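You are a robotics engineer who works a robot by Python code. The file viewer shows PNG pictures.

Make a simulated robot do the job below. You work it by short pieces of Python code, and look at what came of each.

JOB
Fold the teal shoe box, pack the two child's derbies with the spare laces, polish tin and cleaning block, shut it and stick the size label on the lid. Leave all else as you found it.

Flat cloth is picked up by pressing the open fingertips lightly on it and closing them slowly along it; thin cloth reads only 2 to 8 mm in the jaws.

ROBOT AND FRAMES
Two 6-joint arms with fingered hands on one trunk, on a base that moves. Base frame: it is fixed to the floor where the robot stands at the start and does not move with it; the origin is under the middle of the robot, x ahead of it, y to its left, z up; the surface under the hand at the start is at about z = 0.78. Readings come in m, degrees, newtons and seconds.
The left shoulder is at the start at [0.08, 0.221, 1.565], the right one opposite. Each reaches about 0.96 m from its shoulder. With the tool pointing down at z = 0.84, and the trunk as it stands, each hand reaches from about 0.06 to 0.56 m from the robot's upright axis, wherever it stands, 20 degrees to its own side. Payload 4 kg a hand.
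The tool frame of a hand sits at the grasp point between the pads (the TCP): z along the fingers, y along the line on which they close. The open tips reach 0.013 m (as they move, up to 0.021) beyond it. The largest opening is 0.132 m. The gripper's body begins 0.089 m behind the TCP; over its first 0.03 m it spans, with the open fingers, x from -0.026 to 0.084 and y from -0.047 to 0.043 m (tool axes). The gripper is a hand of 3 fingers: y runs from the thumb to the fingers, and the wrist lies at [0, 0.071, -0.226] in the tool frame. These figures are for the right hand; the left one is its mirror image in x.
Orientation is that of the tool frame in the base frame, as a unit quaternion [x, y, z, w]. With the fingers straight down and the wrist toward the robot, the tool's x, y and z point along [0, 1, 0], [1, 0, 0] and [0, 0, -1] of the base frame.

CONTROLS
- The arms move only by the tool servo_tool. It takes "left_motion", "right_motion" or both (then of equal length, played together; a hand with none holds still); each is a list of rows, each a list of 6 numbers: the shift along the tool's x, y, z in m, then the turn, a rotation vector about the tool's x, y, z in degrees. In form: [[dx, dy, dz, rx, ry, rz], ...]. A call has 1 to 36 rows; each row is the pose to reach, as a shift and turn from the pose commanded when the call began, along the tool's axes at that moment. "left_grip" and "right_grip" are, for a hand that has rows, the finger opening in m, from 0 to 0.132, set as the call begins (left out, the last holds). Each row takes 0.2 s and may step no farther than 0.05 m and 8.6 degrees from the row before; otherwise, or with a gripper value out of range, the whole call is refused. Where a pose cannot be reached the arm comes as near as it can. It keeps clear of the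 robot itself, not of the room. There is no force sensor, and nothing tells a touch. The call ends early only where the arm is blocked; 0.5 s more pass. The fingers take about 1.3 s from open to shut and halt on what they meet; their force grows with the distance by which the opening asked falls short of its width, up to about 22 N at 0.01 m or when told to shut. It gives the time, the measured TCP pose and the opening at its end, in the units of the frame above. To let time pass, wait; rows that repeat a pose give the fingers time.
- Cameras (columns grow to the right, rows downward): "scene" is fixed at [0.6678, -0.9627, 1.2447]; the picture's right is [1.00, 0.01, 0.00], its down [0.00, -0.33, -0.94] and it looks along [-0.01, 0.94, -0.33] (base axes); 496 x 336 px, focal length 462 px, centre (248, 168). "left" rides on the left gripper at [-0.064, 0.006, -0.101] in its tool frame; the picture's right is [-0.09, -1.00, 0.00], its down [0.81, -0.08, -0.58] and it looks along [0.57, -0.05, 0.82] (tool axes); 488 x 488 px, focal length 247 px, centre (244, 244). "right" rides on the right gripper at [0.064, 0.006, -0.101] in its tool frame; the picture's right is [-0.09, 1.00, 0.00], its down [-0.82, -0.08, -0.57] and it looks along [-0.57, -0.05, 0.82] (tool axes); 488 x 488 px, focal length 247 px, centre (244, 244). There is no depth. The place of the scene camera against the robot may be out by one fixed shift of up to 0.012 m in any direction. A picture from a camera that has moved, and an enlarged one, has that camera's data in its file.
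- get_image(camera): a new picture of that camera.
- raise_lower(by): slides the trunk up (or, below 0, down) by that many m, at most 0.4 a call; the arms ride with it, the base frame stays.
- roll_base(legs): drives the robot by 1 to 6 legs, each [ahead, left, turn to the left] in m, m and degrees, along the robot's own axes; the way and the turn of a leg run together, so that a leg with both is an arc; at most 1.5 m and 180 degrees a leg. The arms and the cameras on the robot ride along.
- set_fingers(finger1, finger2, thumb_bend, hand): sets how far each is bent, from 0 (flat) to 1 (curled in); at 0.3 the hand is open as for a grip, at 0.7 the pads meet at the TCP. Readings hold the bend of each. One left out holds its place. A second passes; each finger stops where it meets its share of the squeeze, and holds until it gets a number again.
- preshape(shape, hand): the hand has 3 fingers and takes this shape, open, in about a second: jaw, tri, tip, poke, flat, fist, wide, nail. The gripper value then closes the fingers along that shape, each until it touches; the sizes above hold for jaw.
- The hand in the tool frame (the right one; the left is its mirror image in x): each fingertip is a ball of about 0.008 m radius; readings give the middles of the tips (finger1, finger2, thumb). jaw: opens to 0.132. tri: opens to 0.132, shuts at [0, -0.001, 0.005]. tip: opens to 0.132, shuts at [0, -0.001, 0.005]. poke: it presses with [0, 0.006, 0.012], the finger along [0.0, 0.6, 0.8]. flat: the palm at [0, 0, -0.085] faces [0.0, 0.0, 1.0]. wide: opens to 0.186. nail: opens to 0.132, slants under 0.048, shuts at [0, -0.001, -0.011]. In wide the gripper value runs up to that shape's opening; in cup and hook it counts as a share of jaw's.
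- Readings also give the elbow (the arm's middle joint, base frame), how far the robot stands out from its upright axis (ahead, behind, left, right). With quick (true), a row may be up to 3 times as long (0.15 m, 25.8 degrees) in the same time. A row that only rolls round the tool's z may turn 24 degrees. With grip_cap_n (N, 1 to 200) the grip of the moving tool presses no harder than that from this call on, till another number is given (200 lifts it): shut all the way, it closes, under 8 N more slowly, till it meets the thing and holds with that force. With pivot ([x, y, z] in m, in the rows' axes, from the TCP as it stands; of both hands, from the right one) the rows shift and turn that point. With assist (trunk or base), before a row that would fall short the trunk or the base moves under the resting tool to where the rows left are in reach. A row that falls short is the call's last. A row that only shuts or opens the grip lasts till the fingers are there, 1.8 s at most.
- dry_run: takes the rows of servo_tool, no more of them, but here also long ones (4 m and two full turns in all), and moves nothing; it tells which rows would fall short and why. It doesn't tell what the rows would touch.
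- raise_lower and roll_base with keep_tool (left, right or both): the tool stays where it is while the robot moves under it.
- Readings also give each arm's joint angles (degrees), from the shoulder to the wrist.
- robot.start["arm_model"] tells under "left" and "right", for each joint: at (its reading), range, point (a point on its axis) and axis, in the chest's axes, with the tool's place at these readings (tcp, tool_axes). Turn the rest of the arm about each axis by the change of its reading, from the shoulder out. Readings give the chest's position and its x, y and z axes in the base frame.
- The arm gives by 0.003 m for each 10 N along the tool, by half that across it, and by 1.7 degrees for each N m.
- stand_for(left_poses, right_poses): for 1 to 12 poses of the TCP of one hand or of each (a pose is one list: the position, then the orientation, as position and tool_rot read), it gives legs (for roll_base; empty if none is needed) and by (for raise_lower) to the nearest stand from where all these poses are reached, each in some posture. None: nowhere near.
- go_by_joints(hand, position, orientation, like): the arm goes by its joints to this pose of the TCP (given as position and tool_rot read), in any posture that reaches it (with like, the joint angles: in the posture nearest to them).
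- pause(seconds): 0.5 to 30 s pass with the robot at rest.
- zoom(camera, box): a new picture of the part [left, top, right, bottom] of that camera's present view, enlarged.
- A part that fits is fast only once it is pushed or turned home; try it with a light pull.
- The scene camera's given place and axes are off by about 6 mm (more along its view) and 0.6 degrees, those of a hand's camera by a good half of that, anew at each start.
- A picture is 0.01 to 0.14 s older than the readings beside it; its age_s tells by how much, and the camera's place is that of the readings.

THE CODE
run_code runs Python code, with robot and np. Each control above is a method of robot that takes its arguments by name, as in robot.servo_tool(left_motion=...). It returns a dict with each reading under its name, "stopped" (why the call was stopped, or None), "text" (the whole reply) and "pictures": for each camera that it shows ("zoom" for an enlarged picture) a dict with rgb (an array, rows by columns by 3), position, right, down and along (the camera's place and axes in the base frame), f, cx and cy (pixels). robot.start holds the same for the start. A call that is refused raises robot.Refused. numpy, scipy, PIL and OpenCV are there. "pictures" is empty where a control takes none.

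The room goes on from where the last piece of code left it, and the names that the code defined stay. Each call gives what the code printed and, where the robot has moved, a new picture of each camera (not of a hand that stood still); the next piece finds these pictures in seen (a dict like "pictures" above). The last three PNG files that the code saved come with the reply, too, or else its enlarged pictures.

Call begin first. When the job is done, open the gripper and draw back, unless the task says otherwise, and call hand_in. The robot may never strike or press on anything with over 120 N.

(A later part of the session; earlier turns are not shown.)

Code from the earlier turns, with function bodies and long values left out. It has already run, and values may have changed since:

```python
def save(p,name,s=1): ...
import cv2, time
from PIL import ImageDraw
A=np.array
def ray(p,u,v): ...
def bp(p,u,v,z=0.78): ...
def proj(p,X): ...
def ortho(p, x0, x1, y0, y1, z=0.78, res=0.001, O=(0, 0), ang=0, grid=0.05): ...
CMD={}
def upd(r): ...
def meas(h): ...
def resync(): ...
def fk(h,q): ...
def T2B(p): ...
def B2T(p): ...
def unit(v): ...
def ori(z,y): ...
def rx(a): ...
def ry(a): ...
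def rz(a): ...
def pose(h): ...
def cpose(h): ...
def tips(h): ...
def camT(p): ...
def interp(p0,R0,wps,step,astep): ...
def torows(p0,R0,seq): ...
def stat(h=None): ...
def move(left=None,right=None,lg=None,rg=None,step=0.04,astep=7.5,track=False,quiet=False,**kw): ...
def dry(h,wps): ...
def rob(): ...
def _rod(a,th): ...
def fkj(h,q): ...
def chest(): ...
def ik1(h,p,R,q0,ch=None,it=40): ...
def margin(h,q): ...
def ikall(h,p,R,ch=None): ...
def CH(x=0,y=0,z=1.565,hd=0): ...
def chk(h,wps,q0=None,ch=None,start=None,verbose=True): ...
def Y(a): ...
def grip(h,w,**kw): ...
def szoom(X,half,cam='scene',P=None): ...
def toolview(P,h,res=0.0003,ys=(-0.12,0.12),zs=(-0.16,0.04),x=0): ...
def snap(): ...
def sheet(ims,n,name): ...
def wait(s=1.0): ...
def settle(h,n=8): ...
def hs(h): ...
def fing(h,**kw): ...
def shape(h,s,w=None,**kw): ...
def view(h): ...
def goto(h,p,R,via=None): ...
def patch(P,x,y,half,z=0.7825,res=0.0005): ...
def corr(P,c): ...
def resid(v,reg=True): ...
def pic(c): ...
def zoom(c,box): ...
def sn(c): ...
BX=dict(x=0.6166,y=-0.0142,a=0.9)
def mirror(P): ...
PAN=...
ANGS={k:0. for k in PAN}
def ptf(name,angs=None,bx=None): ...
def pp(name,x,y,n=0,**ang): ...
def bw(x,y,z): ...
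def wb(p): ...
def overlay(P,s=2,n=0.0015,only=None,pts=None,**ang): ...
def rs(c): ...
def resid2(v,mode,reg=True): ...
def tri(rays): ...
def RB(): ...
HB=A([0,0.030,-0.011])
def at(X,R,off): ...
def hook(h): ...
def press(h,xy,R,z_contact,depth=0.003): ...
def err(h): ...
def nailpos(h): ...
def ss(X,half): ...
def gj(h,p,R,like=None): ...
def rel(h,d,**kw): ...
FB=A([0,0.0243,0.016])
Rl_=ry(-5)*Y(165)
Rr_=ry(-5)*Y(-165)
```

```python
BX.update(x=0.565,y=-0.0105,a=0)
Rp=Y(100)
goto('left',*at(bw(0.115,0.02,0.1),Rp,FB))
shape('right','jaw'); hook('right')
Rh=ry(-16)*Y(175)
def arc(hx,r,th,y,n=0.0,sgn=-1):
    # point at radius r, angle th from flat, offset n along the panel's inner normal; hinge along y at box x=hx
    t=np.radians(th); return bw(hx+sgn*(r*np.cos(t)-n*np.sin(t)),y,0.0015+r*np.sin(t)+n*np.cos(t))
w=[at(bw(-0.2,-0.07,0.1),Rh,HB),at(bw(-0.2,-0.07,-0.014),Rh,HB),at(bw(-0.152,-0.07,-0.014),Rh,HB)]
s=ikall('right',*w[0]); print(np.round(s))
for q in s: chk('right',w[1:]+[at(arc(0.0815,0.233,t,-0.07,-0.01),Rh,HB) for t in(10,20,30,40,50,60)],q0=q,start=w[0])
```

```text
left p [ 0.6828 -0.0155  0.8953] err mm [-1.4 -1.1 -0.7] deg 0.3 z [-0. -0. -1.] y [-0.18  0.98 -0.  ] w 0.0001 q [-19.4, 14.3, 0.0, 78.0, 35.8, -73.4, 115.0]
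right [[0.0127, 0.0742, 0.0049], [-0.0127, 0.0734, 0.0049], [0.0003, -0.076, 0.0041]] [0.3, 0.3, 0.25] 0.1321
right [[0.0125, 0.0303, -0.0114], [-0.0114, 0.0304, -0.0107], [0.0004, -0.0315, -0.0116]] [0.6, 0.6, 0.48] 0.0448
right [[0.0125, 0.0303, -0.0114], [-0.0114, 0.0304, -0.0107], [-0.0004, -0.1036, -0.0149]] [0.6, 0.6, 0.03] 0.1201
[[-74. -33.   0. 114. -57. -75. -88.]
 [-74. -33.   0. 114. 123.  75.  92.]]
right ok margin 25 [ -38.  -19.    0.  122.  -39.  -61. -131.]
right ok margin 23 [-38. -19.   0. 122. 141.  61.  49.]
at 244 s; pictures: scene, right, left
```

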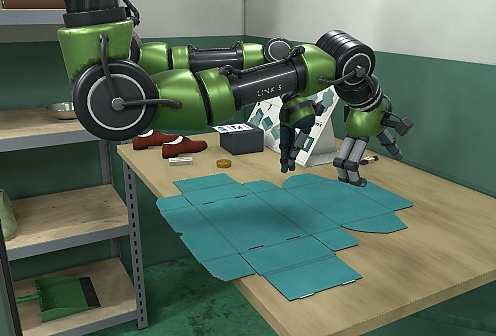

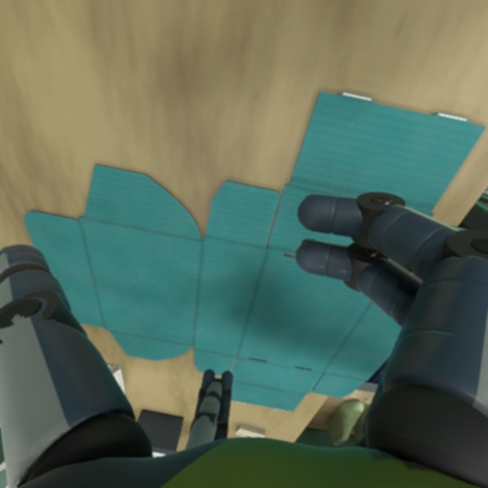

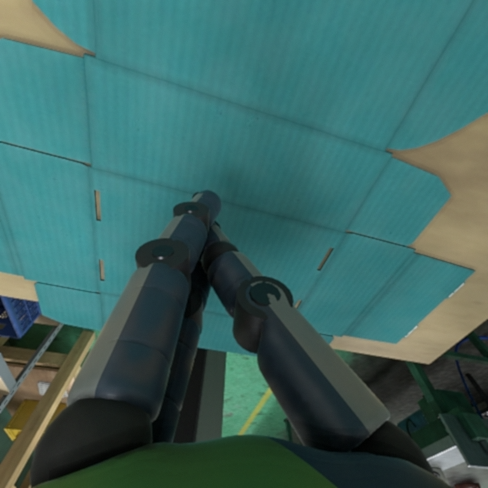

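```python
def pin(h,X,R,off,zc,depth=0.003):
    # X: T position (xy) of the tool point off; zc: its height at contact
    move(**{h:at([X[0],X[1],zc+0.012],R,off)},quiet=True)
    move(**{h:at([X[0],X[1],zc-depth],R,off)},step=0.004,quiet=True); print(h,'pin err',err(h).round(1),tips(h)[:,2])
pin('left',bw(0.112,0.02,0),Rp,FB,0.791,0.003)
yh=-0.08
goto('right',*at(bw(-0.19,yh,0.12),Rh,HB))
move(right=[at(bw(-0.19,yh,-0.013),Rh,HB)])
print(tips('right'))
```

```text
left pin err [-0.6 -1.3  2.4] [0.79   0.7901 0.8039]
right p [ 0.406  -0.094   0.8981] err mm [-0.7 -0.8  0.4] deg 0.2 z [ 0.28  0.   -0.96] y [-0.96  0.09 -0.27] w 0.1201 q [-69.7, -35.1, 0.0, 118.6, 123.7, 72.6, 87.9]
right p [ 0.4081 -0.0937  0.7659] err mm [ 1.3 -0.6  1.2] deg 0.5 z [ 0.27 -0.   -0.96] y [-0.96  0.08 -0.27] w 0.1201 q [-68.8, -27.0, 0.0, 90.8, 116.7, 62.1, 105.4]
[[ 0.3748 -0.1028  0.7674]
 [ 0.3769 -0.0798  0.7682]
 [ 0.5034 -0.1017  0.8083]]
at 252 s; pictures: scene, right, left
```

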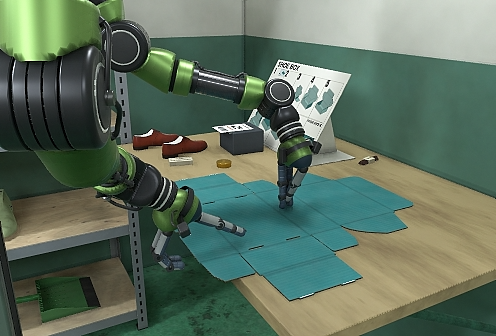

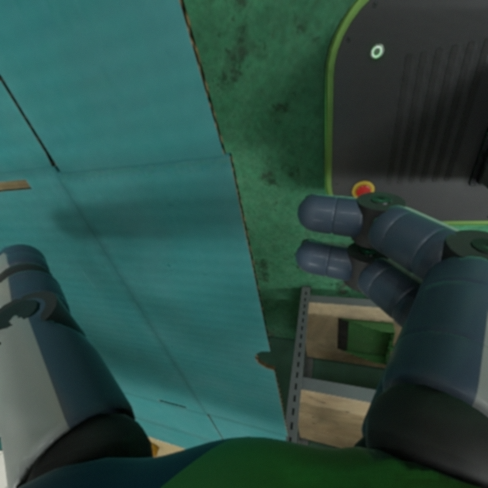

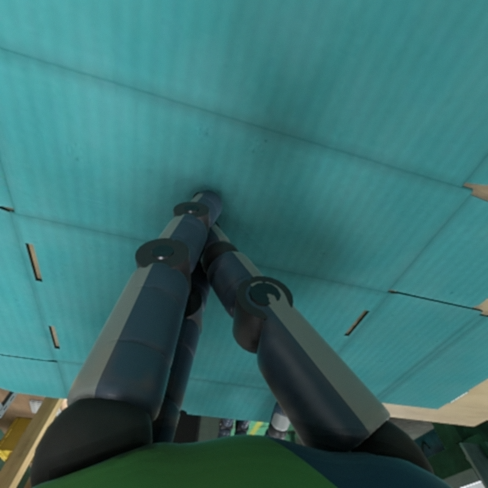

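```python
move(right=at(bw(-0.150,yh,-0.014),Rh,HB),step=0.015)
move(right=[at(arc(0.0815,0.231,t,yh,-0.01),Rh,HB) for t in(2,5,10,15,20)],step=0.012,track=True)
hs('right'); print(err('left'))
overlay(zoom('scene',[145,110,445,330])).save('a.png')
```

```text
right p [ 0.4451 -0.0927  0.7636] err mm [-1.7  0.4 -0.1] deg 0.5 z [ 0.28 -0.   -0.96] y [-0.96  0.1  -0.28] w 0.1201 q [-57.7, -24.3, 0.0, 88.5, 114.1, 53.6, 100.9]
right p [ 0.4564 -0.0925  0.8481] err mm [-1.4  0.6 -0.7] deg 0.6 z [ 0.28 -0.   -0.96] y [-0.95  0.09 -0.28] w 0.1202 q [-54.9, -29.2, 0.0, 106.9, 122.1, 57.7, 84.9]
right [[0.0117, 0.0308, -0.0104], [-0.0121, 0.031, -0.0101], [-0.0004, -0.1036, -0.0149]] [0.6, 0.6, 0.05] 0.1202
[-1.133  -0.4665  3.5   ]
at 256 s; pictures: scene, right, a.png
```

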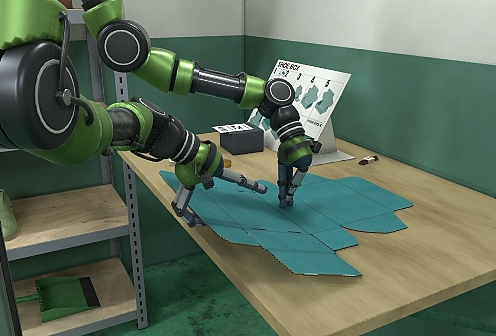

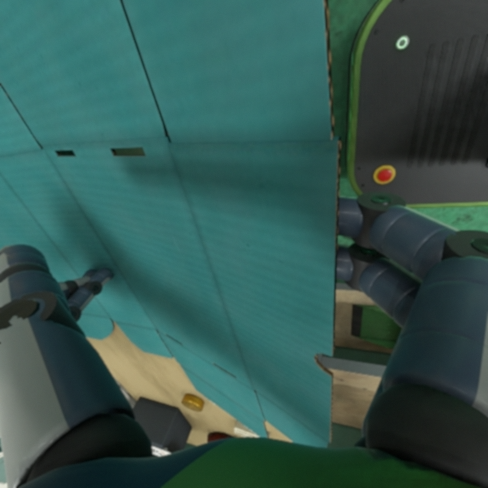

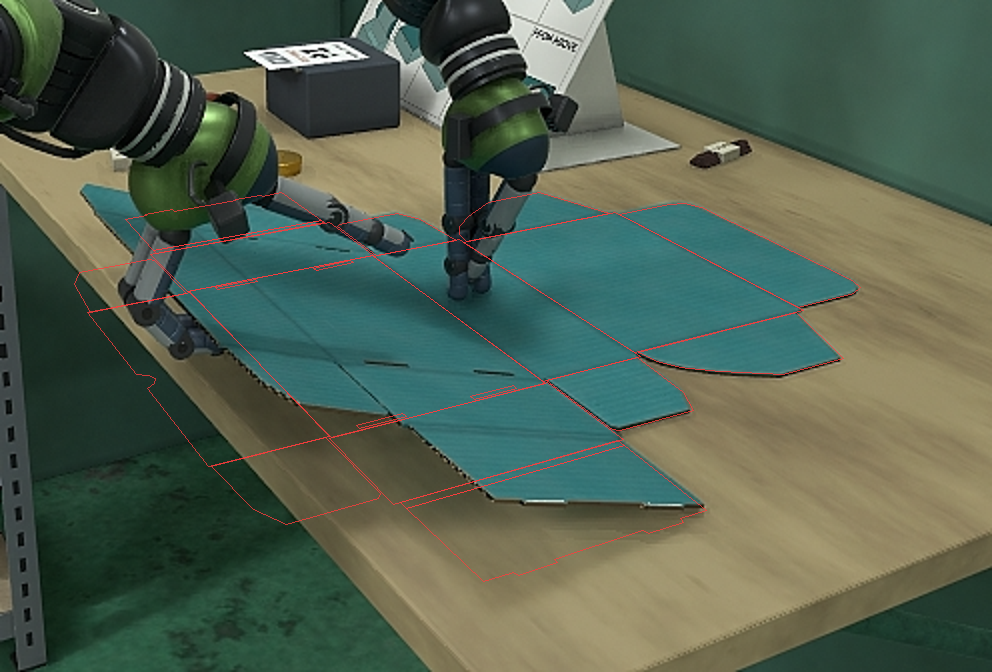

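```python
move(right=[at(arc(0.0815,0.228,t,yh,-0.01),Rh,HB) for t in(25,30,35,40,45,50,55)],step=0.015,track=True)
hs('right'); print(err('left'))
im1=overlay(zoom('scene',[145,90,445,330]),s=1)
move(right=[at(arc(0.0815,0.229,t,yh,-0.01),Rh,HB) for t in(50,45,40,35,30,25,20,15,10,5,0,-2)],step=0.02,track=True)
im2=overlay(zoom('scene',[145,90,445,330]),s=1)
sheet([im1,im2],2,'a.png')
```

```text
right p [ 0.5368 -0.0929  0.9598] err mm [-2.5  0.2 -0.4] deg 0.5 z [ 0.28 -0.   -0.96] y [-0.96  0.09 -0.28] w 0.1202 q [-38.2, -23.0, 0.0, 122.0, 138.7, 58.6, 53.1]
right [[0.0117, 0.0308, -0.0104], [-0.0122, 0.0317, -0.0102], [-0.0004, -0.1036, -0.0149]] [0.6, 0.59, 0.05] 0.1202
[-1.0534 -0.9602  5.2   ]
right p [ 0.4481 -0.0928  0.7603] err mm [-1.7  0.3 -0.9] deg 0.6 z [ 0.28 -0.   -0.96] y [-0.95  0.09 -0.28] w 0.1154 q [-57.4, -23.9, 0.0, 87.6, 113.5, 53.2, 101.4]
at 263 s; pictures: scene, right, a.png
```

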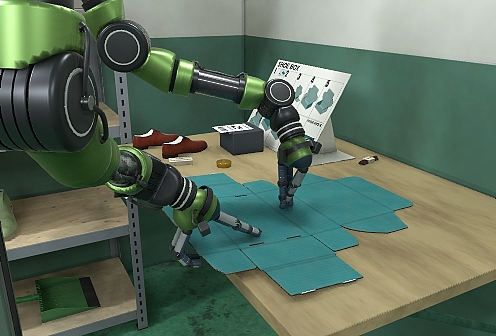

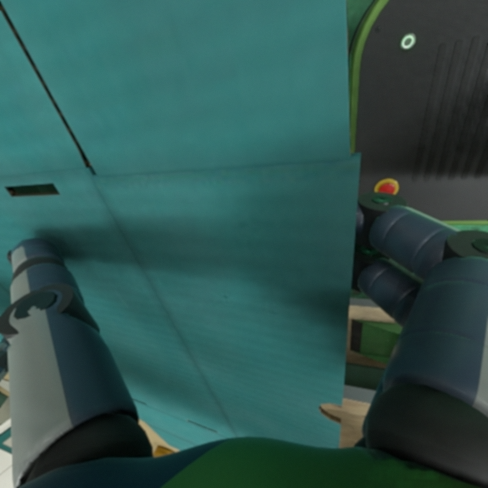

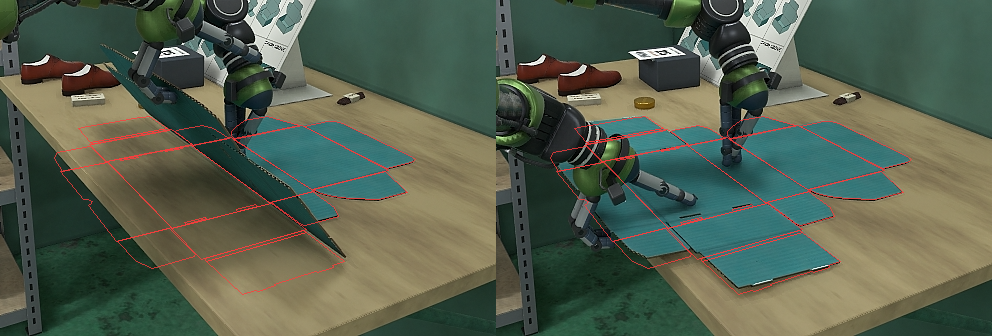

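```python
p,R=cpose('left')
move(left=[(p+A([-0.005,0,0.02]),R),(p+A([-0.04,0.03,0.12]),R)],track=True,step=0.01)
im1=overlay(zoom('scene',[145,110,445,330]),s=2)
im1.save('a.png')
```

```text
left p [0.6406 0.014  0.9257] err mm [-0.6 -1.6  1.7] deg 0.2 z [ 0. -0. -1.] y [-0.17  0.99 -0.  ] w 0.0001 q [-17.5, 6.5, 0.0, 93.1, 35.5, -80.5, 117.2]
at 266 s; pictures: scene, right, left, a.png
```

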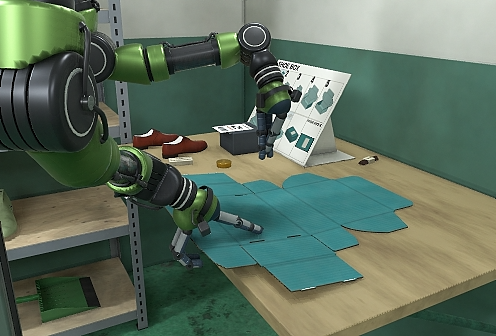

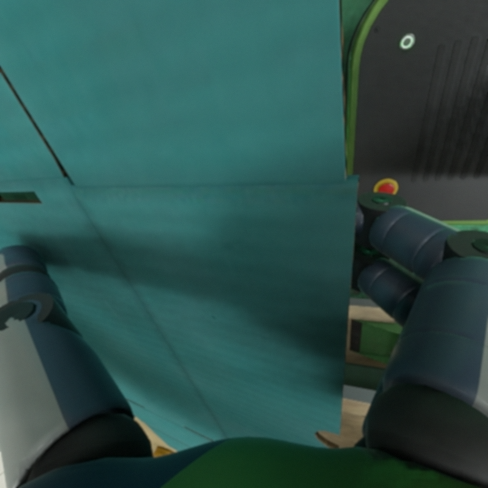

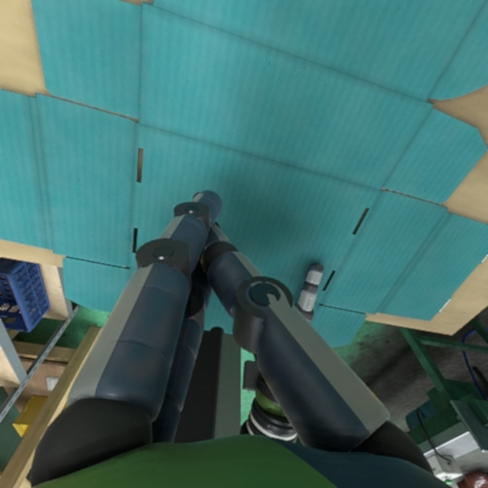

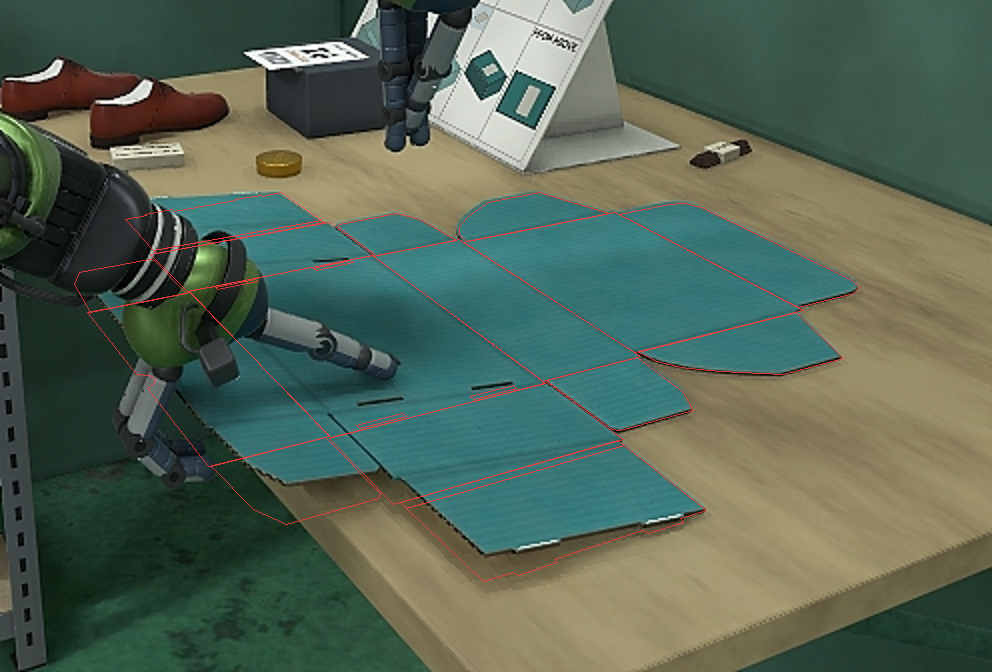

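```python
move(left=at(bw(0.112,0.02,0.08),Rp,FB),quiet=True)
pin('left',bw(0.112,0.02,0),Rp,FB,0.791,0.003)
move(right=[at(arc(0.0815,0.229,t,yh,-0.01),Rh,HB) for t in(5,10,15,20,25,30,35,40,45,50,55,60)],step=0.018,track=True)
Pa=zoom('scene',[145,90,445,330])
move(right=[at(arc(0.0815,0.229,t,yh,-0.01),Rh,HB) for t in(55,50,45,40,35,30)],step=0.018,track=True)
Pb=zoom('scene',[145,90,445,330])
def ov_bot(P,th,**kw):
    im=overlay(P,s=2,only=[]); d=ImageDraw.Draw(im)
    for t,c in th:
        X=[arc(0.0815,r,t,y) for r,y in((0.005,-0.2995),(0.157,-0.2995),(0.163,-0.127),(0.2455,-0.1245),(0.2455,0.1245))]
        d.line([tuple(u) for u in proj(P,A(X))*2],fill=c)
    return im
sheet([ov_bot(Pa,[(60,'red')]),ov_bot(Pb,[(50,'red'),(40,'yellow'),(30,'white')])],2,'a.png')
```

```text
left pin err [-0.5  1.7  3.7] [0.7914 0.7917 0.8053]
right p [ 0.5536 -0.0935  0.9714] err mm [-1.5 -0.4 -1.1] deg 0.4 z [ 0.28  0.   -0.96] y [-0.96  0.09 -0.28] w 0.1206 q [-35.7, -20.7, 0.0, 122.4, 141.6, 59.2, 48.8]
right p [ 0.473  -0.0916  0.8831] err mm [-2.   1.5 -1.9] deg 0.4 z [ 0.28 -0.   -0.96] y [-0.96  0.09 -0.28] w 0.1206 q [-50.5, -29.2, 0.0, 113.1, 126.4, 57.6, 75.9]
at 278 s; pictures: scene, right, left, a.png
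```

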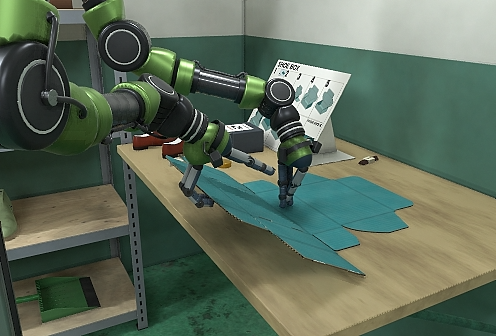

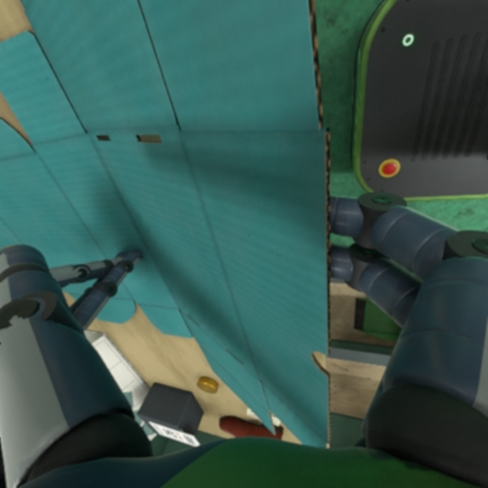

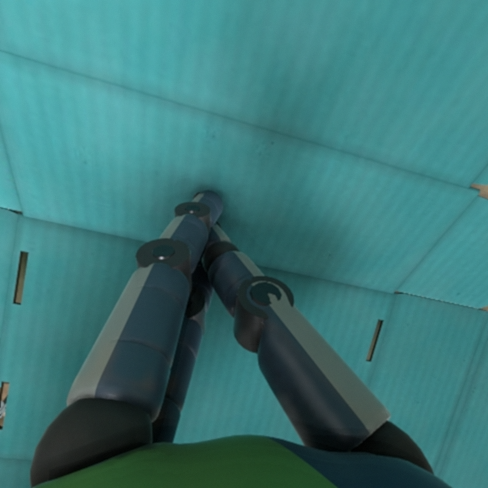

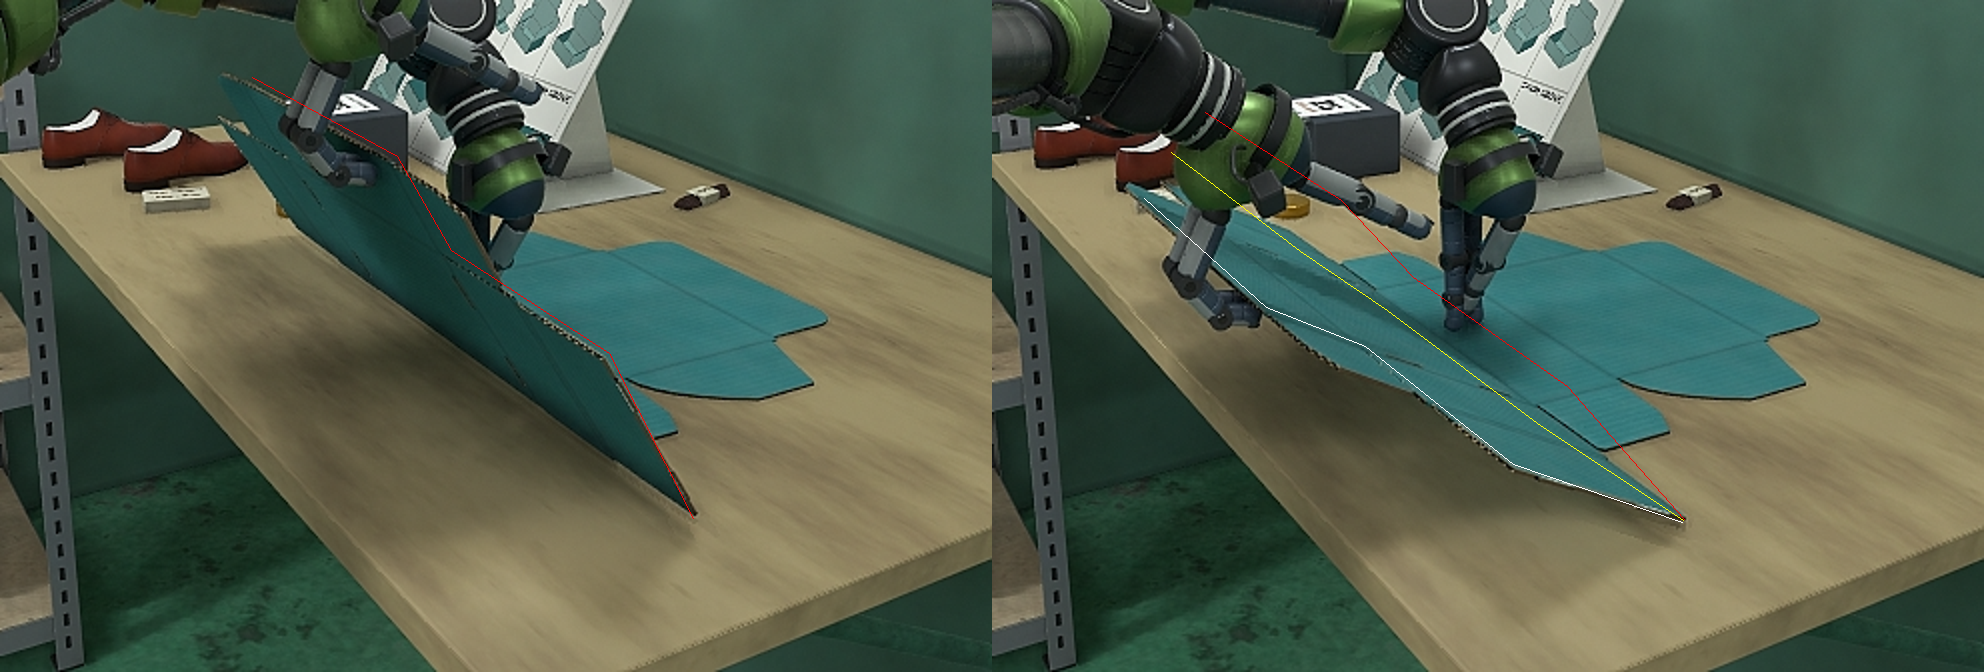

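```python
ims=[]
for t in(25,20,15,10):
    move(right=at(arc(0.0815,0.229,t,yh,-0.01),Rh,HB),step=0.018,track=True,quiet=True); wait(0.5)
    ims.append(ov_bot(zoom('scene',[145,130,385,310]),[(t,'red')]))
sheet(ims,2,'a.png')
```

```text
at 284 s; pictures: scene, right, a.png
```

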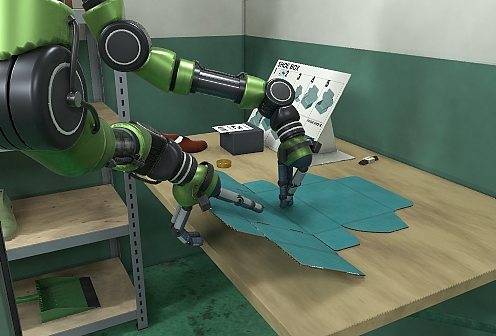

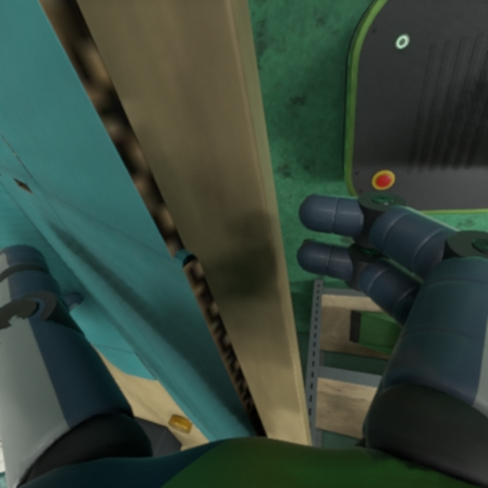

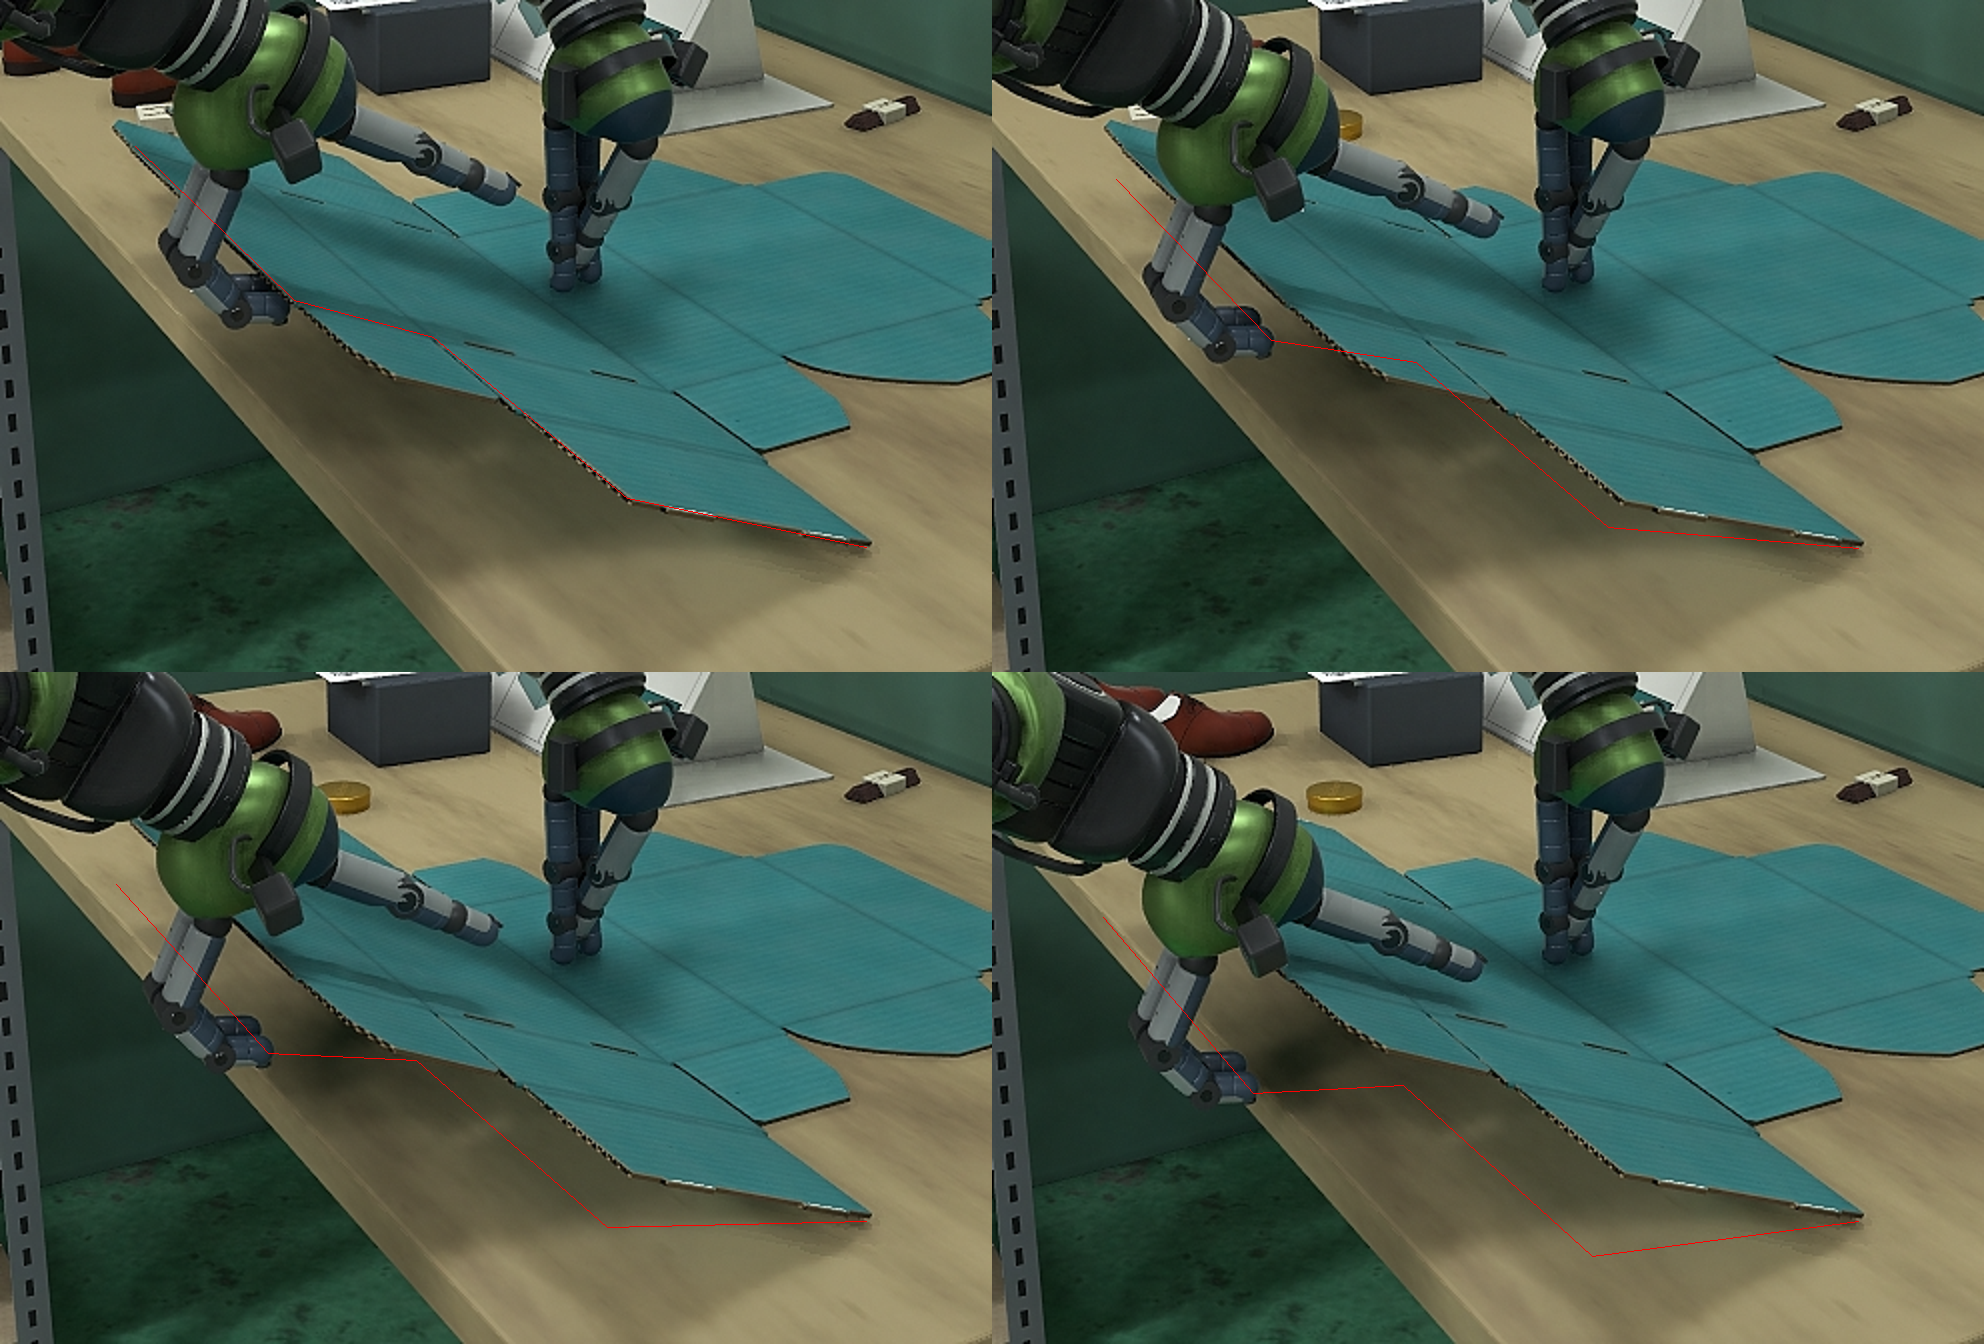

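```python
move(right=[at(arc(0.0815,0.232,17,yh,-0.01),Rh,HB),at(arc(0.0815,0.235,23,yh,-0.01),Rh,HB),at(arc(0.0815,0.275,24,yh,-0.01),Rh,HB),at(arc(0.0815,0.275,24,yh,-0.01)+A([0,0,0.06]),Rh,HB),at([0.45,-0.33,1.0],Rh,HB)],step=0.025,track=True)
shape('right','jaw'); shape('right','flat')
Rpin=rz(-20)*ry(-50)*Y(180)
def stick(s,el=15,roll=45,yaw=0):
    # stick pointing inward (toward -s*y), el degrees downward; back of fingers up(0) .. toward robot(90)
    z=A([np.sin(np.radians(yaw)),-s*np.cos(np.radians(yaw)),0])*np.cos(np.radians(el))+A([0,0,-np.sin(np.radians(el))])
    return RB()*ori(z,[-np.sin(np.radians(roll)),0,np.cos(np.radians(roll))])
for cz in(1.5,1.42,1.35):
    ch=CH(0.143,-0.008,cz)
    print(cz,'pin',np.round(ikall('left',*at(bw(0,-0.02,0.012),Rpin,FB),ch)).tolist(),np.round(ikall('left',*at(bw(0,-0.02,0.1),Rpin,FB),ch)).tolist())
    for roll in(45,80):
        Rs=stick(-1,15,roll)
        w=[at(arc(0.0815,0.17,t,-0.15,-0.012,1),Rs,FB) for t in(15,30,45,60,75,90,105,120,130)]
        for q in ikall('right',*w[0],ch): print(roll,np.round(q),end=' '); chk('right',w[1:],q0=q,start=w[0],ch=ch)
```

```text
right p [ 0.4518 -0.2266  0.9723] err mm [-30.  106.  -25.4] deg 0.5 z [ 0.28  0.   -0.96] y [-0.96  0.09 -0.28] w 0.1206 q [-5.8, -45.8, 0.0, 135.0, 165.2, 34.3, 19.7]
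right [[0.0114, 0.0744, 0.0051], [-0.0118, 0.0733, 0.005], [-0.0002, -0.0752, 0.004]] [0.3, 0.3, 0.29] 0.1314
right [[0.0116, 0.024, 0.016], [-0.0115, 0.0254, 0.017], [0.0, 0.0228, 0.0024]] [0.56, 0.54, 0.0] 0.0001
1.5 pin [[-50.0, -13.0, 0.0, 71.0, -133.0, -43.0, -38.0], [-50.0, -13.0, 0.0, 71.0, 47.0, 43.0, 142.0]] [[-50.0, -20.0, 0.0, 93.0, -117.0, -34.0, -58.0], [-50.0, -20.0, 0.0, 93.0, 63.0, 34.0, 122.0]]
1.42 pin [[-50.0, -20.0, 0.0, 92.0, -119.0, -34.0, -56.0], [-50.0, -20.0, 0.0, 92.0, 62.0, 35.0, 124.0]] [[-50.0, -24.0, 0.0, 110.0, -97.0, -30.0, -82.0], [-50.0, -24.0, 0.0, 110.0, 83.0, 30.0, 98.0]]
1.35 pin [[-50.0, -23.0, 0.0, 106.0, -102.0, -30.0, -76.0], [-50.0, -23.0, 0.0, 106.0, 78.0, 31.0, 104.0]] [[-50.0, -25.0, 0.0, 122.0, -77.0, -31.0, -104.0], [-50.0, -25.0, 0.0, 122.0, 103.0, 31.0, 76.0]]
at 292 s; pictures: scene, right
```

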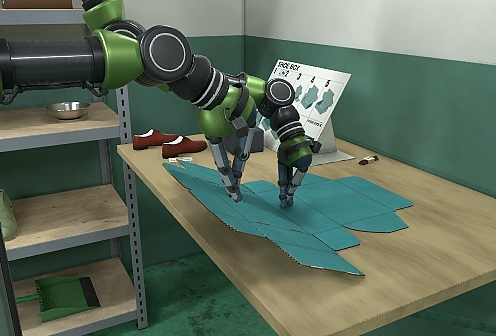

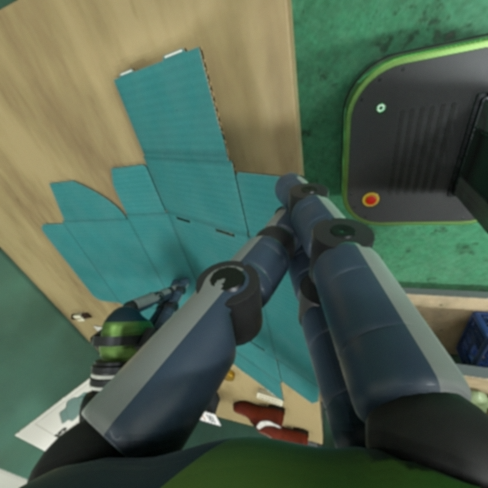

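```python
resync_h=lambda h: CMD.__setitem__(h,meas(h))
resync_h('right')
_move=move
def move(left=None,right=None,force=False,**kw):
    for h,w in(('left',left),('right',right)):
        if w is not None and not force:
            w=[w] if isinstance(w,tuple) else w
            if not chk(h,w,verbose=False)[0]:
                chk(h,w); raise RuntimeError('path not reachable')
    ok=_move(left=left,right=right,**kw)
    for h,w in(('left',left),('right',right)):
        if w is not None and np.linalg.norm(err(h))>12:
            stat(h); resync_h(h); raise RuntimeError('fell short')
    if not ok: raise RuntimeError('stopped')
    return ok
FSH={'flat':([(0.03,-0.093),(0.031,-0.042),(0.027,-0.008),(0.0245,0.016)],[(-0.03,-0.092),(-0.002,-0.048),(0.022,0.002)]),
'open':([(0.03,-0.093),(0.062,-0.0525),(0.074,-0.019),(0.074,0.005)],[(-0.03,-0.092),(-0.06,-0.051),(-0.075,0.004)]),
'hook':([(0.03,-0.093),(0.065,-0.056),(0.052,-0.022),(0.03,-0.011)],[(-0.03,-0.092),(-0.068,-0.058),(-0.104,-0.015)]),
'shut':([(0.03,-0.093),(0.03,-0.043),(0.018,-0.012),(0.004,0.004)],[(-0.03,-0.092),(-0.037,-0.042),(-0.005,0.003)]),
'half':([(0.03,-0.093),(0.053,-0.048),(0.05,-0.015),(0.038,0.005)],[(-0.03,-0.092),(-0.056,-0.048),(-0.039,0.004)]),
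'wide':([(0.03,-0.093),(0.064,-0.056),(0.087,-0.031),(0.103,-0.013)],[(-0.03,-0.092),(-0.068,-0.058),(-0.104,-0.015)])}
def spheres(h,p,R,sh,q=None,ch=None):
    sx=1 if h=='right' else -1; out=[]
    def cap(a,b,r,tag):
        a,b=A(a,float),A(b,float); n=max(2,int(np.linalg.norm(b-a)/(r*0.6))+1)
        for t in np.linspace(0,1,n): out.append((a+(b-a)*t,r,tag))
    F,Tm=FSH[sh] if isinstance(sh,str) else sh
    for x in(0.012,-0.012):
        for k in range(3): cap((x,*F[k]),(x,*F[k+1]),0.008 if k==2 else 0.0095,'tip' if k==2 else 'finger')
    for k in range(2): cap((0,*Tm[k]),(0,*Tm[k+1]),0.011 if k==0 else 0.0085,'thumb')
    cap((0,-0.018,-0.12),(0,0.014,-0.12),0.03,'palm'); cap((0,0,-0.135),(0,0.071,-0.226),0.04,'cuff')
    cap((sx*0.07,0.006,-0.103),(sx*0.07,0.006,-0.125),0.016,'cam'); cap((sx*0.03,0,-0.14),(sx*0.06,0.006,-0.125),0.01,'cam')
    out.append((A([0,0.071,-0.226]),0.06,'wrist'))
    o=[(R.apply(c)+p,r,t) for c,r,t in out]
    if q is not None:
        c,Rc=ch if ch else chest(); pts=fkj(h,q)[2]@Rc.T+c; out=[]
        cap(pts[4],pts[2],0.058,'forearm'); out.append((pts[2],0.1,'elbow')); o+=out
    return o
from matplotlib.path import Path as MP
```

```text
Traceback (most recent call last):
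  File "code47", line 40, in <module>
    from matplotlib.path import Path as MP
ModuleNotFoundError: No module named 'matplotlib'
at 292 s; pictures: none, as the robot has not moved
```

```python
def pdist(C,name,angs):
    R,t=ptf(name,angs); Lc=(C-t)@R; poly=A(PAN[name][3],np.float32)
    d2=A([max(0,-cv2.pointPolygonTest(poly*1000,(float(x*1000),float(y*1000)),True))/1000 for x,y,_ in Lc])
    return np.hypot(d2,Lc[:,2])-0.00125
def clear(sp,skip=(),**ang):
    angs={**ANGS,**ang}; C=A([s[0] for s in sp]); r=A([s[1] for s in sp]); tags=A([s[2] for s in sp]); res={}
    D={n:pdist(C,n,angs)-r for n in PAN if not n.startswith('slot')}
    D['table']=np.where(C[:,0]+r>0.445,C[:,2]-0.78-r,1)
    for tg in dict.fromkeys(tags):
        m=tags==tg; n=min((k for k in D if k not in skip),key=lambda k:D[k][m].min()); res[str(tg)]=(round(float(D[n][m].min())*1000),n)
    return res
def hh(a,b):
    Ca=A([s[0] for s in a]);Cb=A([s[0] for s in b]); D=np.linalg.norm(Ca[:,None]-Cb[None],axis=2)-A([s[1] for s in a])[:,None]-A([s[1] for s in b])[None]
    i,j=np.unravel_index(D.argmin(),D.shape); return round(float(D.min())*1000),a[i][2],b[j][2]
def near(res,lim=25): return {k:v for k,v in res.items() if v[0]<lim}
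ch=CH(0.19,-0.04,1.40)
Rpin=rz(-35)*ry(-52)*Y(180); wp=at(bw(-0.01,-0.02,0.012),Rpin,FB)
for q in ikall('left',*wp,ch):
    sp=spheres('left',*wp,'flat',q,ch); print(np.round(q),near(clear(sp,B=125),60), sp[-1][0])
for yaw in(0,15):
  for roll in(45,80):
    Rs=stick(-1,15,roll,yaw)
    w=[at(arc(0.0815,0.165,t,-0.155,-0.014,1),Rs,FB) for t in(15,30,45,60,75,90,105,120,130)]
    for q in ikall('right',*w[0],ch): print(yaw,roll,np.round(q),end=' '); chk('right',w[1:],q0=q,start=w[0],ch=ch)
    print([near(clear(spheres('right',*w[k],'flat'),B=b),10) for k,b in((0,22),(3,60),(7,120))])
```

```text
[{'finger': (4, 'fR'), 'palm': (7, 'table'), 'cam': (-15, 'table')}, {'finger': (-8, 'fR'), 'tip': (-4, 'fR'), 'thumb': (5, 'fR')}, {'finger': (-6, 'fR'), 'tip': (-7, 'fR'), 'thumb': (7, 'fR')}]
[{'finger': (1, 'fR'), 'tip': (8, 'fR'), 'cam': (-24, 'table')}, {'finger': (-10, 'fR'), 'tip': (-5, 'fR'), 'thumb': (5, 'fR')}, {'finger': (-3, 'fR'), 'tip': (-3, 'fR'), 'thumb': (8, 'fR')}]
15 45 [  14.   19.    0.   51.   56.  -48. -148.] right ok margin 30 [  30.  -24.    0.  115.   49.  -74. -140.]
15 45 [  14.   19.    0.   51. -124.   48.   32.] right ok margin 28 [  30.  -24.    0.  115. -131.   74.   40.]
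[{'finger': (0, 'fR'), 'palm': (8, 'table'), 'cam': (-16, 'table')}, {'finger': (-11, 'fR'), 'tip': (-9, 'fR'), 'thumb': (1, 'fR')}, {'finger': (-10, 'fR'), 'tip': (-9, 'fR'), 'thumb': (4, 'fR')}]
15 80 [ 15.  19.   0.  45. -87.  46. -26.] right ok margin 35 [  33.  -25.    0.  111. -105.   66.   -3.]
15 80 [ 15.  19.   0.  45.  93. -46. 154.] right FAIL wp 1 at [ 0.8039 -0.1873  0.8717] q [ 16.   9.   0.  70.  79. -48. 172.] jump 7
[{'finger': (-4, 'fR'), 'tip': (6, 'fR'), 'cam': (-24, 'table')}, {'finger': (-10, 'fR'), 'tip': (-9, 'fR'), 'thumb': (1, 'fR')}, {'finger': (-10, 'fR'), 'tip': (-7, 'fR'), 'thumb': (5, 'fR')}]
at 292 s; pictures: none, as the robot has not moved
```

```python
def dirR(az,el,roll):
    # tool z points along azimuth az (deg, box frame), el below horizontal; roll 0 = back of fingers up, + = toward the left of travel
    a,e=np.radians(az),np.radians(el); z=A([np.cos(a)*np.cos(e),np.sin(a)*np.cos(e),-np.sin(e)])
    up=A([np.cos(a)*np.sin(e),np.sin(a)*np.sin(e),np.cos(e)]); left=A([-np.sin(a),np.cos(a),0])
    return RB()*ori(z,up*np.cos(np.radians(roll))+left*np.sin(np.radians(roll)))
def colclear(sp,ch):
    c=ch[0]; return round(1000*min(np.hypot(max(0,s[0][0]-(c[0]+0.07)),max(0,abs(s[0][1]-c[1])-0.08))-s[1] for s in sp))
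ch=CH(0.17,-0.03,1.42)
for az in(-20,-45):
  for roll in(0,60,120,180,-60):
    R_=dirR(az,35,roll); wp=at(bw(-0.01,-0.01,0.012),R_,FB)
    for q in ikall('left',*wp,ch):
        sp=spheres('left',*wp,'flat',q,ch); print(az,roll,np.round(q),round(margin('left',q)),near(clear(sp,B=125),25),colclear(sp,ch))
for az in(90,75):
  for roll in(0,-30):
    Rs=dirR(az,22,roll)
    w=[at(arc(0.0815,0.165,t,-0.165,-0.018,1),Rs,FB) for t in(20,30,45,60,75,90,105,120,130)]
    for q in ikall('right',*w[0],ch): print(az,roll,np.round(q),end=' '); chk('right',w[1:],q0=q,start=w[0],ch=ch)
    print([near(clear(spheres('right',*w[k],'flat'),B=b),10) for k,b in((0,22),(3,60),(7,120))])
```

```text
-20 0 [-46. -24.   0. 105.  -7. -67.  28.] 42 {'finger': (16, 'bot'), 'tip': (1, 'bot'), 'thumb': (7, 'bot'), 'palm': (23, 'F')} 45
-20 60 [ -36.  -27.    0.  103. -143.   43. -141.] 21 {'finger': (6, 'bot'), 'tip': (-7, 'bot'), 'thumb': (8, 'bot')} 59
-20 60 [-37. -27.   0. 103.  37. -43.  39.] 39 {'finger': (6, 'bot'), 'tip': (-7, 'bot'), 'thumb': (8, 'bot')} 59
-20 120 [-39. -28.   0.  97. 126. -18.   4.] 38 {'finger': (4, 'bot'), 'tip': (-7, 'bot'), 'thumb': (10, 'bot'), 'cam': (19, 'lid')} 55
-20 180 [ -54.  -26.    0.   92. -127.  -44.  -47.] 37 {'finger': (11, 'bot'), 'tip': (1, 'bot'), 'thumb': (11, 'bot')} 30
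-20 180 [-54. -26.   0.  92.  53.  44. 133.] 39 {'finger': (11, 'bot'), 'tip': (1, 'bot'), 'thumb': (11, 'bot')} 31
-20 -60 [-57. -22.   0. 100. -46. -80.   3.] 35 {'finger': (6, 'bot'), 'tip': (-7, 'bot'), 'thumb': (8, 'bot'), 'cam': (4, 'F')} 24
-45 0 [-26. -25.   0. 105.   6. -66. -21.] 41 {'finger': (16, 'bot'), 'tip': (1, 'bot'), 'thumb': (7, 'bot'), 'palm': (23, 'F'), 'wrist': (5, 'tuck'), 'forearm': (8, 'tuck')} 71
-45 60 [-14. -23.   0. 101.  47. -76.   1.] 39 {'finger': (6, 'bot'), 'tip': (-7, 'bot'), 'thumb': (8, 'bot'), 'wrist': (5, 'fL'), 'forearm': (7, 'fL')} 67
-45 120 [-10. -24.   0.  94.  87. -67.  27.] 42 {'finger': (4, 'bot'), 'tip': (-7, 'bot'), 'thumb': (10, 'bot'), 'cam': (2, 'lid')} 60
-45 120 [ -10.  -24.    0.   94.  -93.   68. -153.] 19 {'finger': (4, 'bot'), 'tip': (-7, 'bot'), 'thumb': (10, 'bot'), 'cam': (2, 'lid')} 60
-45 180 [ -19.  -27.    0.   93.  -44.   39. -141.] 31 {'finger': (11, 'bot'), 'tip': (1, 'bot'), 'thumb': (11, 'bot'), 'palm': (24, 'lid'), 'cam': (14, 'lid')} 77
-45 180 [-19. -27.   0.  93. 136. -39.  39.] 28 {'finger': (11, 'bot'), 'tip': (1, 'bot'), 'thumb': (11, 'bot'), 'palm': (24, 'lid'), 'cam': (14, 'lid')} 77
-45 -60 [-36. -27.   0. 103. -41. -47. -31.] 39 {'finger': (6, 'bot'), 'tip': (-7, 'bot'), 'thumb': (8, 'bot'), 'cam': (4, 'F')} 59
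-45 -60 [-36. -27.   0. 103. 139.  47. 149.] 23 {'finger': (6, 'bot'), 'tip': (-7, 'bot'), 'thumb': (8, 'bot'), 'cam': (4, 'F')} 59
[{'finger': (-5, 'fR'), 'tip': (-1, 'fR')}, {'finger': (-10, 'fR'), 'tip': (-7, 'fR'), 'thumb': (7, 'fR')}, {'finger': (3, 'fR'), 'tip': (-2, 'fR'), 'thumb': (9, 'fR')}]
[{'finger': (-8, 'fR'), 'tip': (-4, 'fR')}, {'finger': (-10, 'fR'), 'tip': (-7, 'fR'), 'thumb': (3, 'fR')}, {'finger': (8, 'fR'), 'tip': (3, 'fR'), 'thumb': (6, 'fR')}]
75 0 [ 14.  29.   0.  40.  30. -71. -99.] right ok margin 11 [  26.  -15.    0.  112.   28. -101.  -96.]
75 0 [  14.   29.    0.   40. -150.   71.   81.] right ok margin 11 [  26.  -15.    0.  112. -152.  101.   84.]
[{'finger': (-9, 'fR'), 'tip': (-3, 'fR'), 'thumb': (9, 'fR')}, {'finger': (-8, 'fR'), 'tip': (-9, 'fR'), 'thumb': (1, 'fR')}, {'finger': (-2, 'fR'), 'tip': (-1, 'fR'), 'thumb': (3, 'fR')}]
75 -30 [ 14.  41.   0.  16.  31. -80. -82.] right FAIL wp 3 at [ 0.689  -0.1943  0.9227] q [  17.   10.    0.   87.   33. -115.  -64.] jump 6
75 -30 [  14.   42.    0.   16. -149.   80.   98.] right FAIL wp 3 at [ 0.689  -0.1943  0.9227] q [  17.   10.    0.   87. -147.  115.  116.] jump 6
[{'finger': (-10, 'fR'), 'tip': (-6, 'fR'), 'thumb': (6, 'fR')}, {'finger': (-9, 'fR'), 'tip': (-9, 'fR'), 'thumb': (-4, 'fR')}, {'finger': (4, 'fR'), 'tip': (4, 'fR'), 'thumb': (-1, 'fR')}]
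at 292 s; pictures: none, as the robot has not moved
```

```python
p,R=cpose('left')
move(left=[(p+A([0,0,0.02]),R),(p+A([0.0,0.08,0.2]),R)],track=True,step=0.02)
goto('right',[0.52,-0.3,1.08],ry(-30)*Y(-120))
def base(dx=0,dy=0,dz=0,turn=0):
    if dx or dy or turn: r=upd(robot.roll_base(legs=[[dx,dy,turn]])); print(r['stopped'])
    if dz: r=upd(robot.raise_lower(by=dz)); print(r['stopped'])
    resync(); rob()
base(0.035,-0.025,-0.08)
Rpin=dirR(-20,38,0)
w0=at(bw(-0.01,-0.01,0.17),Rpin,FB); s=ikall('left',*w0); print(np.round(s)); stat()
```

```text
left p [0.6809 0.0686 1.0041] err mm [-0.3  3.   0.1] deg 0.2 z [-0.  0. -1.] y [-0.17  0.99  0.  ] w 0.0001 q [-9.3, 12.6, 0.0, 98.5, 37.6, -94.6, 117.9]
Traceback (most recent call last):
  File "code50", line 4, in <module>
    goto('right',[0.52,-0.3,1.08],ry(-30)*Y(-120))
    ~~~~^^^^^^^^^^^^^^^^^^^^^^^^^^^^^^^^^^^^^^^^^^
  File "code20", line 13, in goto
    gj(h,p,R,q); return True
    ~~^^^^^^^^^
  File "code34", line 5, in gj
    r=upd(robot.go_by_joints(**a)); CMD[h]=(T2B(p),RT*R)
          ~~~~~~~~~~~~~~~~~~^^^^^
Refused: it found no way there; nothing moved
at 295 s; pictures: scene, left
```

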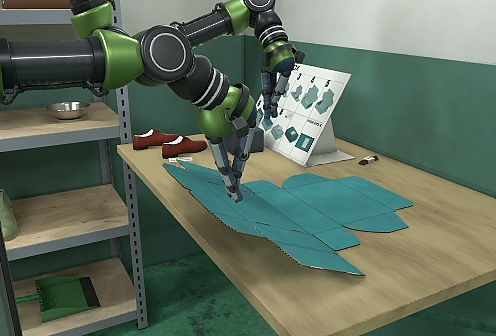

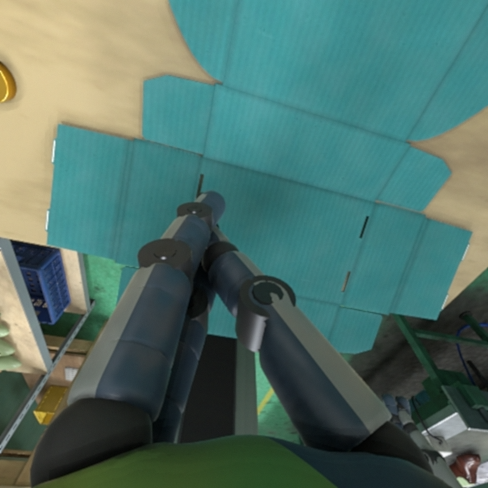

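```python
move(right=[([0.52,-0.24,1.02],ry(-25)*Y(150)),([0.58,-0.3,1.08],ry(-35)*Y(120))])
def base(dx=0,dy=0,dz=0,turn=0):
    if dx or dy or turn: r=upd(robot.roll_base(legs=[[dx,dy,turn]])); print(r['stopped'])
    if dz: r=upd(robot.raise_lower(by=dz)); print(r['stopped'])
    resync(); rob()
move(left=([0.62,0.08,1.08],ry(-25)*Y(100)))
base(0.035,-0.025,-0.08)
Rpin=dirR(-20,38,0)
w0=at(bw(-0.01,-0.01,0.2),Rpin,FB); s=ikall('left',*w0); print(np.round(s)); stat()
chk('left',[([0.62,0.05,1.02],dirR(-10,45,50)),w0])
```

```text
right p [ 0.5791 -0.2993  1.0827] err mm [-0.9  0.7  2.7] deg 0.1 z [ 0.57 -0.   -0.82] y [-0.41  0.87 -0.29] w 0.0001 q [2.2, -26.3, 0.0, 139.5, 142.3, 60.7, 72.3]
left p [0.621  0.082  1.0819] err mm [1.  2.  1.9] deg 0.3 z [ 0.42  0.   -0.91] y [-0.16  0.98 -0.07] w 0.0001 q [-11.8, -7.0, 0.0, 130.6, 32.2, -84.3, 111.3]
None
None
robot T [ 0.1779 -0.0405] -0.3999999999999986 chest z 1.4238
[[ -46.  -24.    0.  137.   -5. -102.   24.]]
left p [0.6567 0.0574 1.0011] err mm [0. 0. 0.] deg 0.0 z [ 0.42  0.   -0.91] y [-0.16  0.98 -0.07] w 0.0001 q [-11.9, -7.2, 0.0, 130.3, 32.2, -84.0, 111.2]
right p [ 0.6152 -0.3254  1.0026] err mm [0. 0. 0.] deg 0.0 z [ 0.57 -0.   -0.82] y [-0.41  0.87 -0.29] w 0.0001 q [2.3, -26.5, 0.0, 139.0, 142.1, 59.9, 72.8]
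left ok margin 8 [ -46.  -24.    0.  137.   -5. -102.   24.]
at 302 s; pictures: scene, right, left
```

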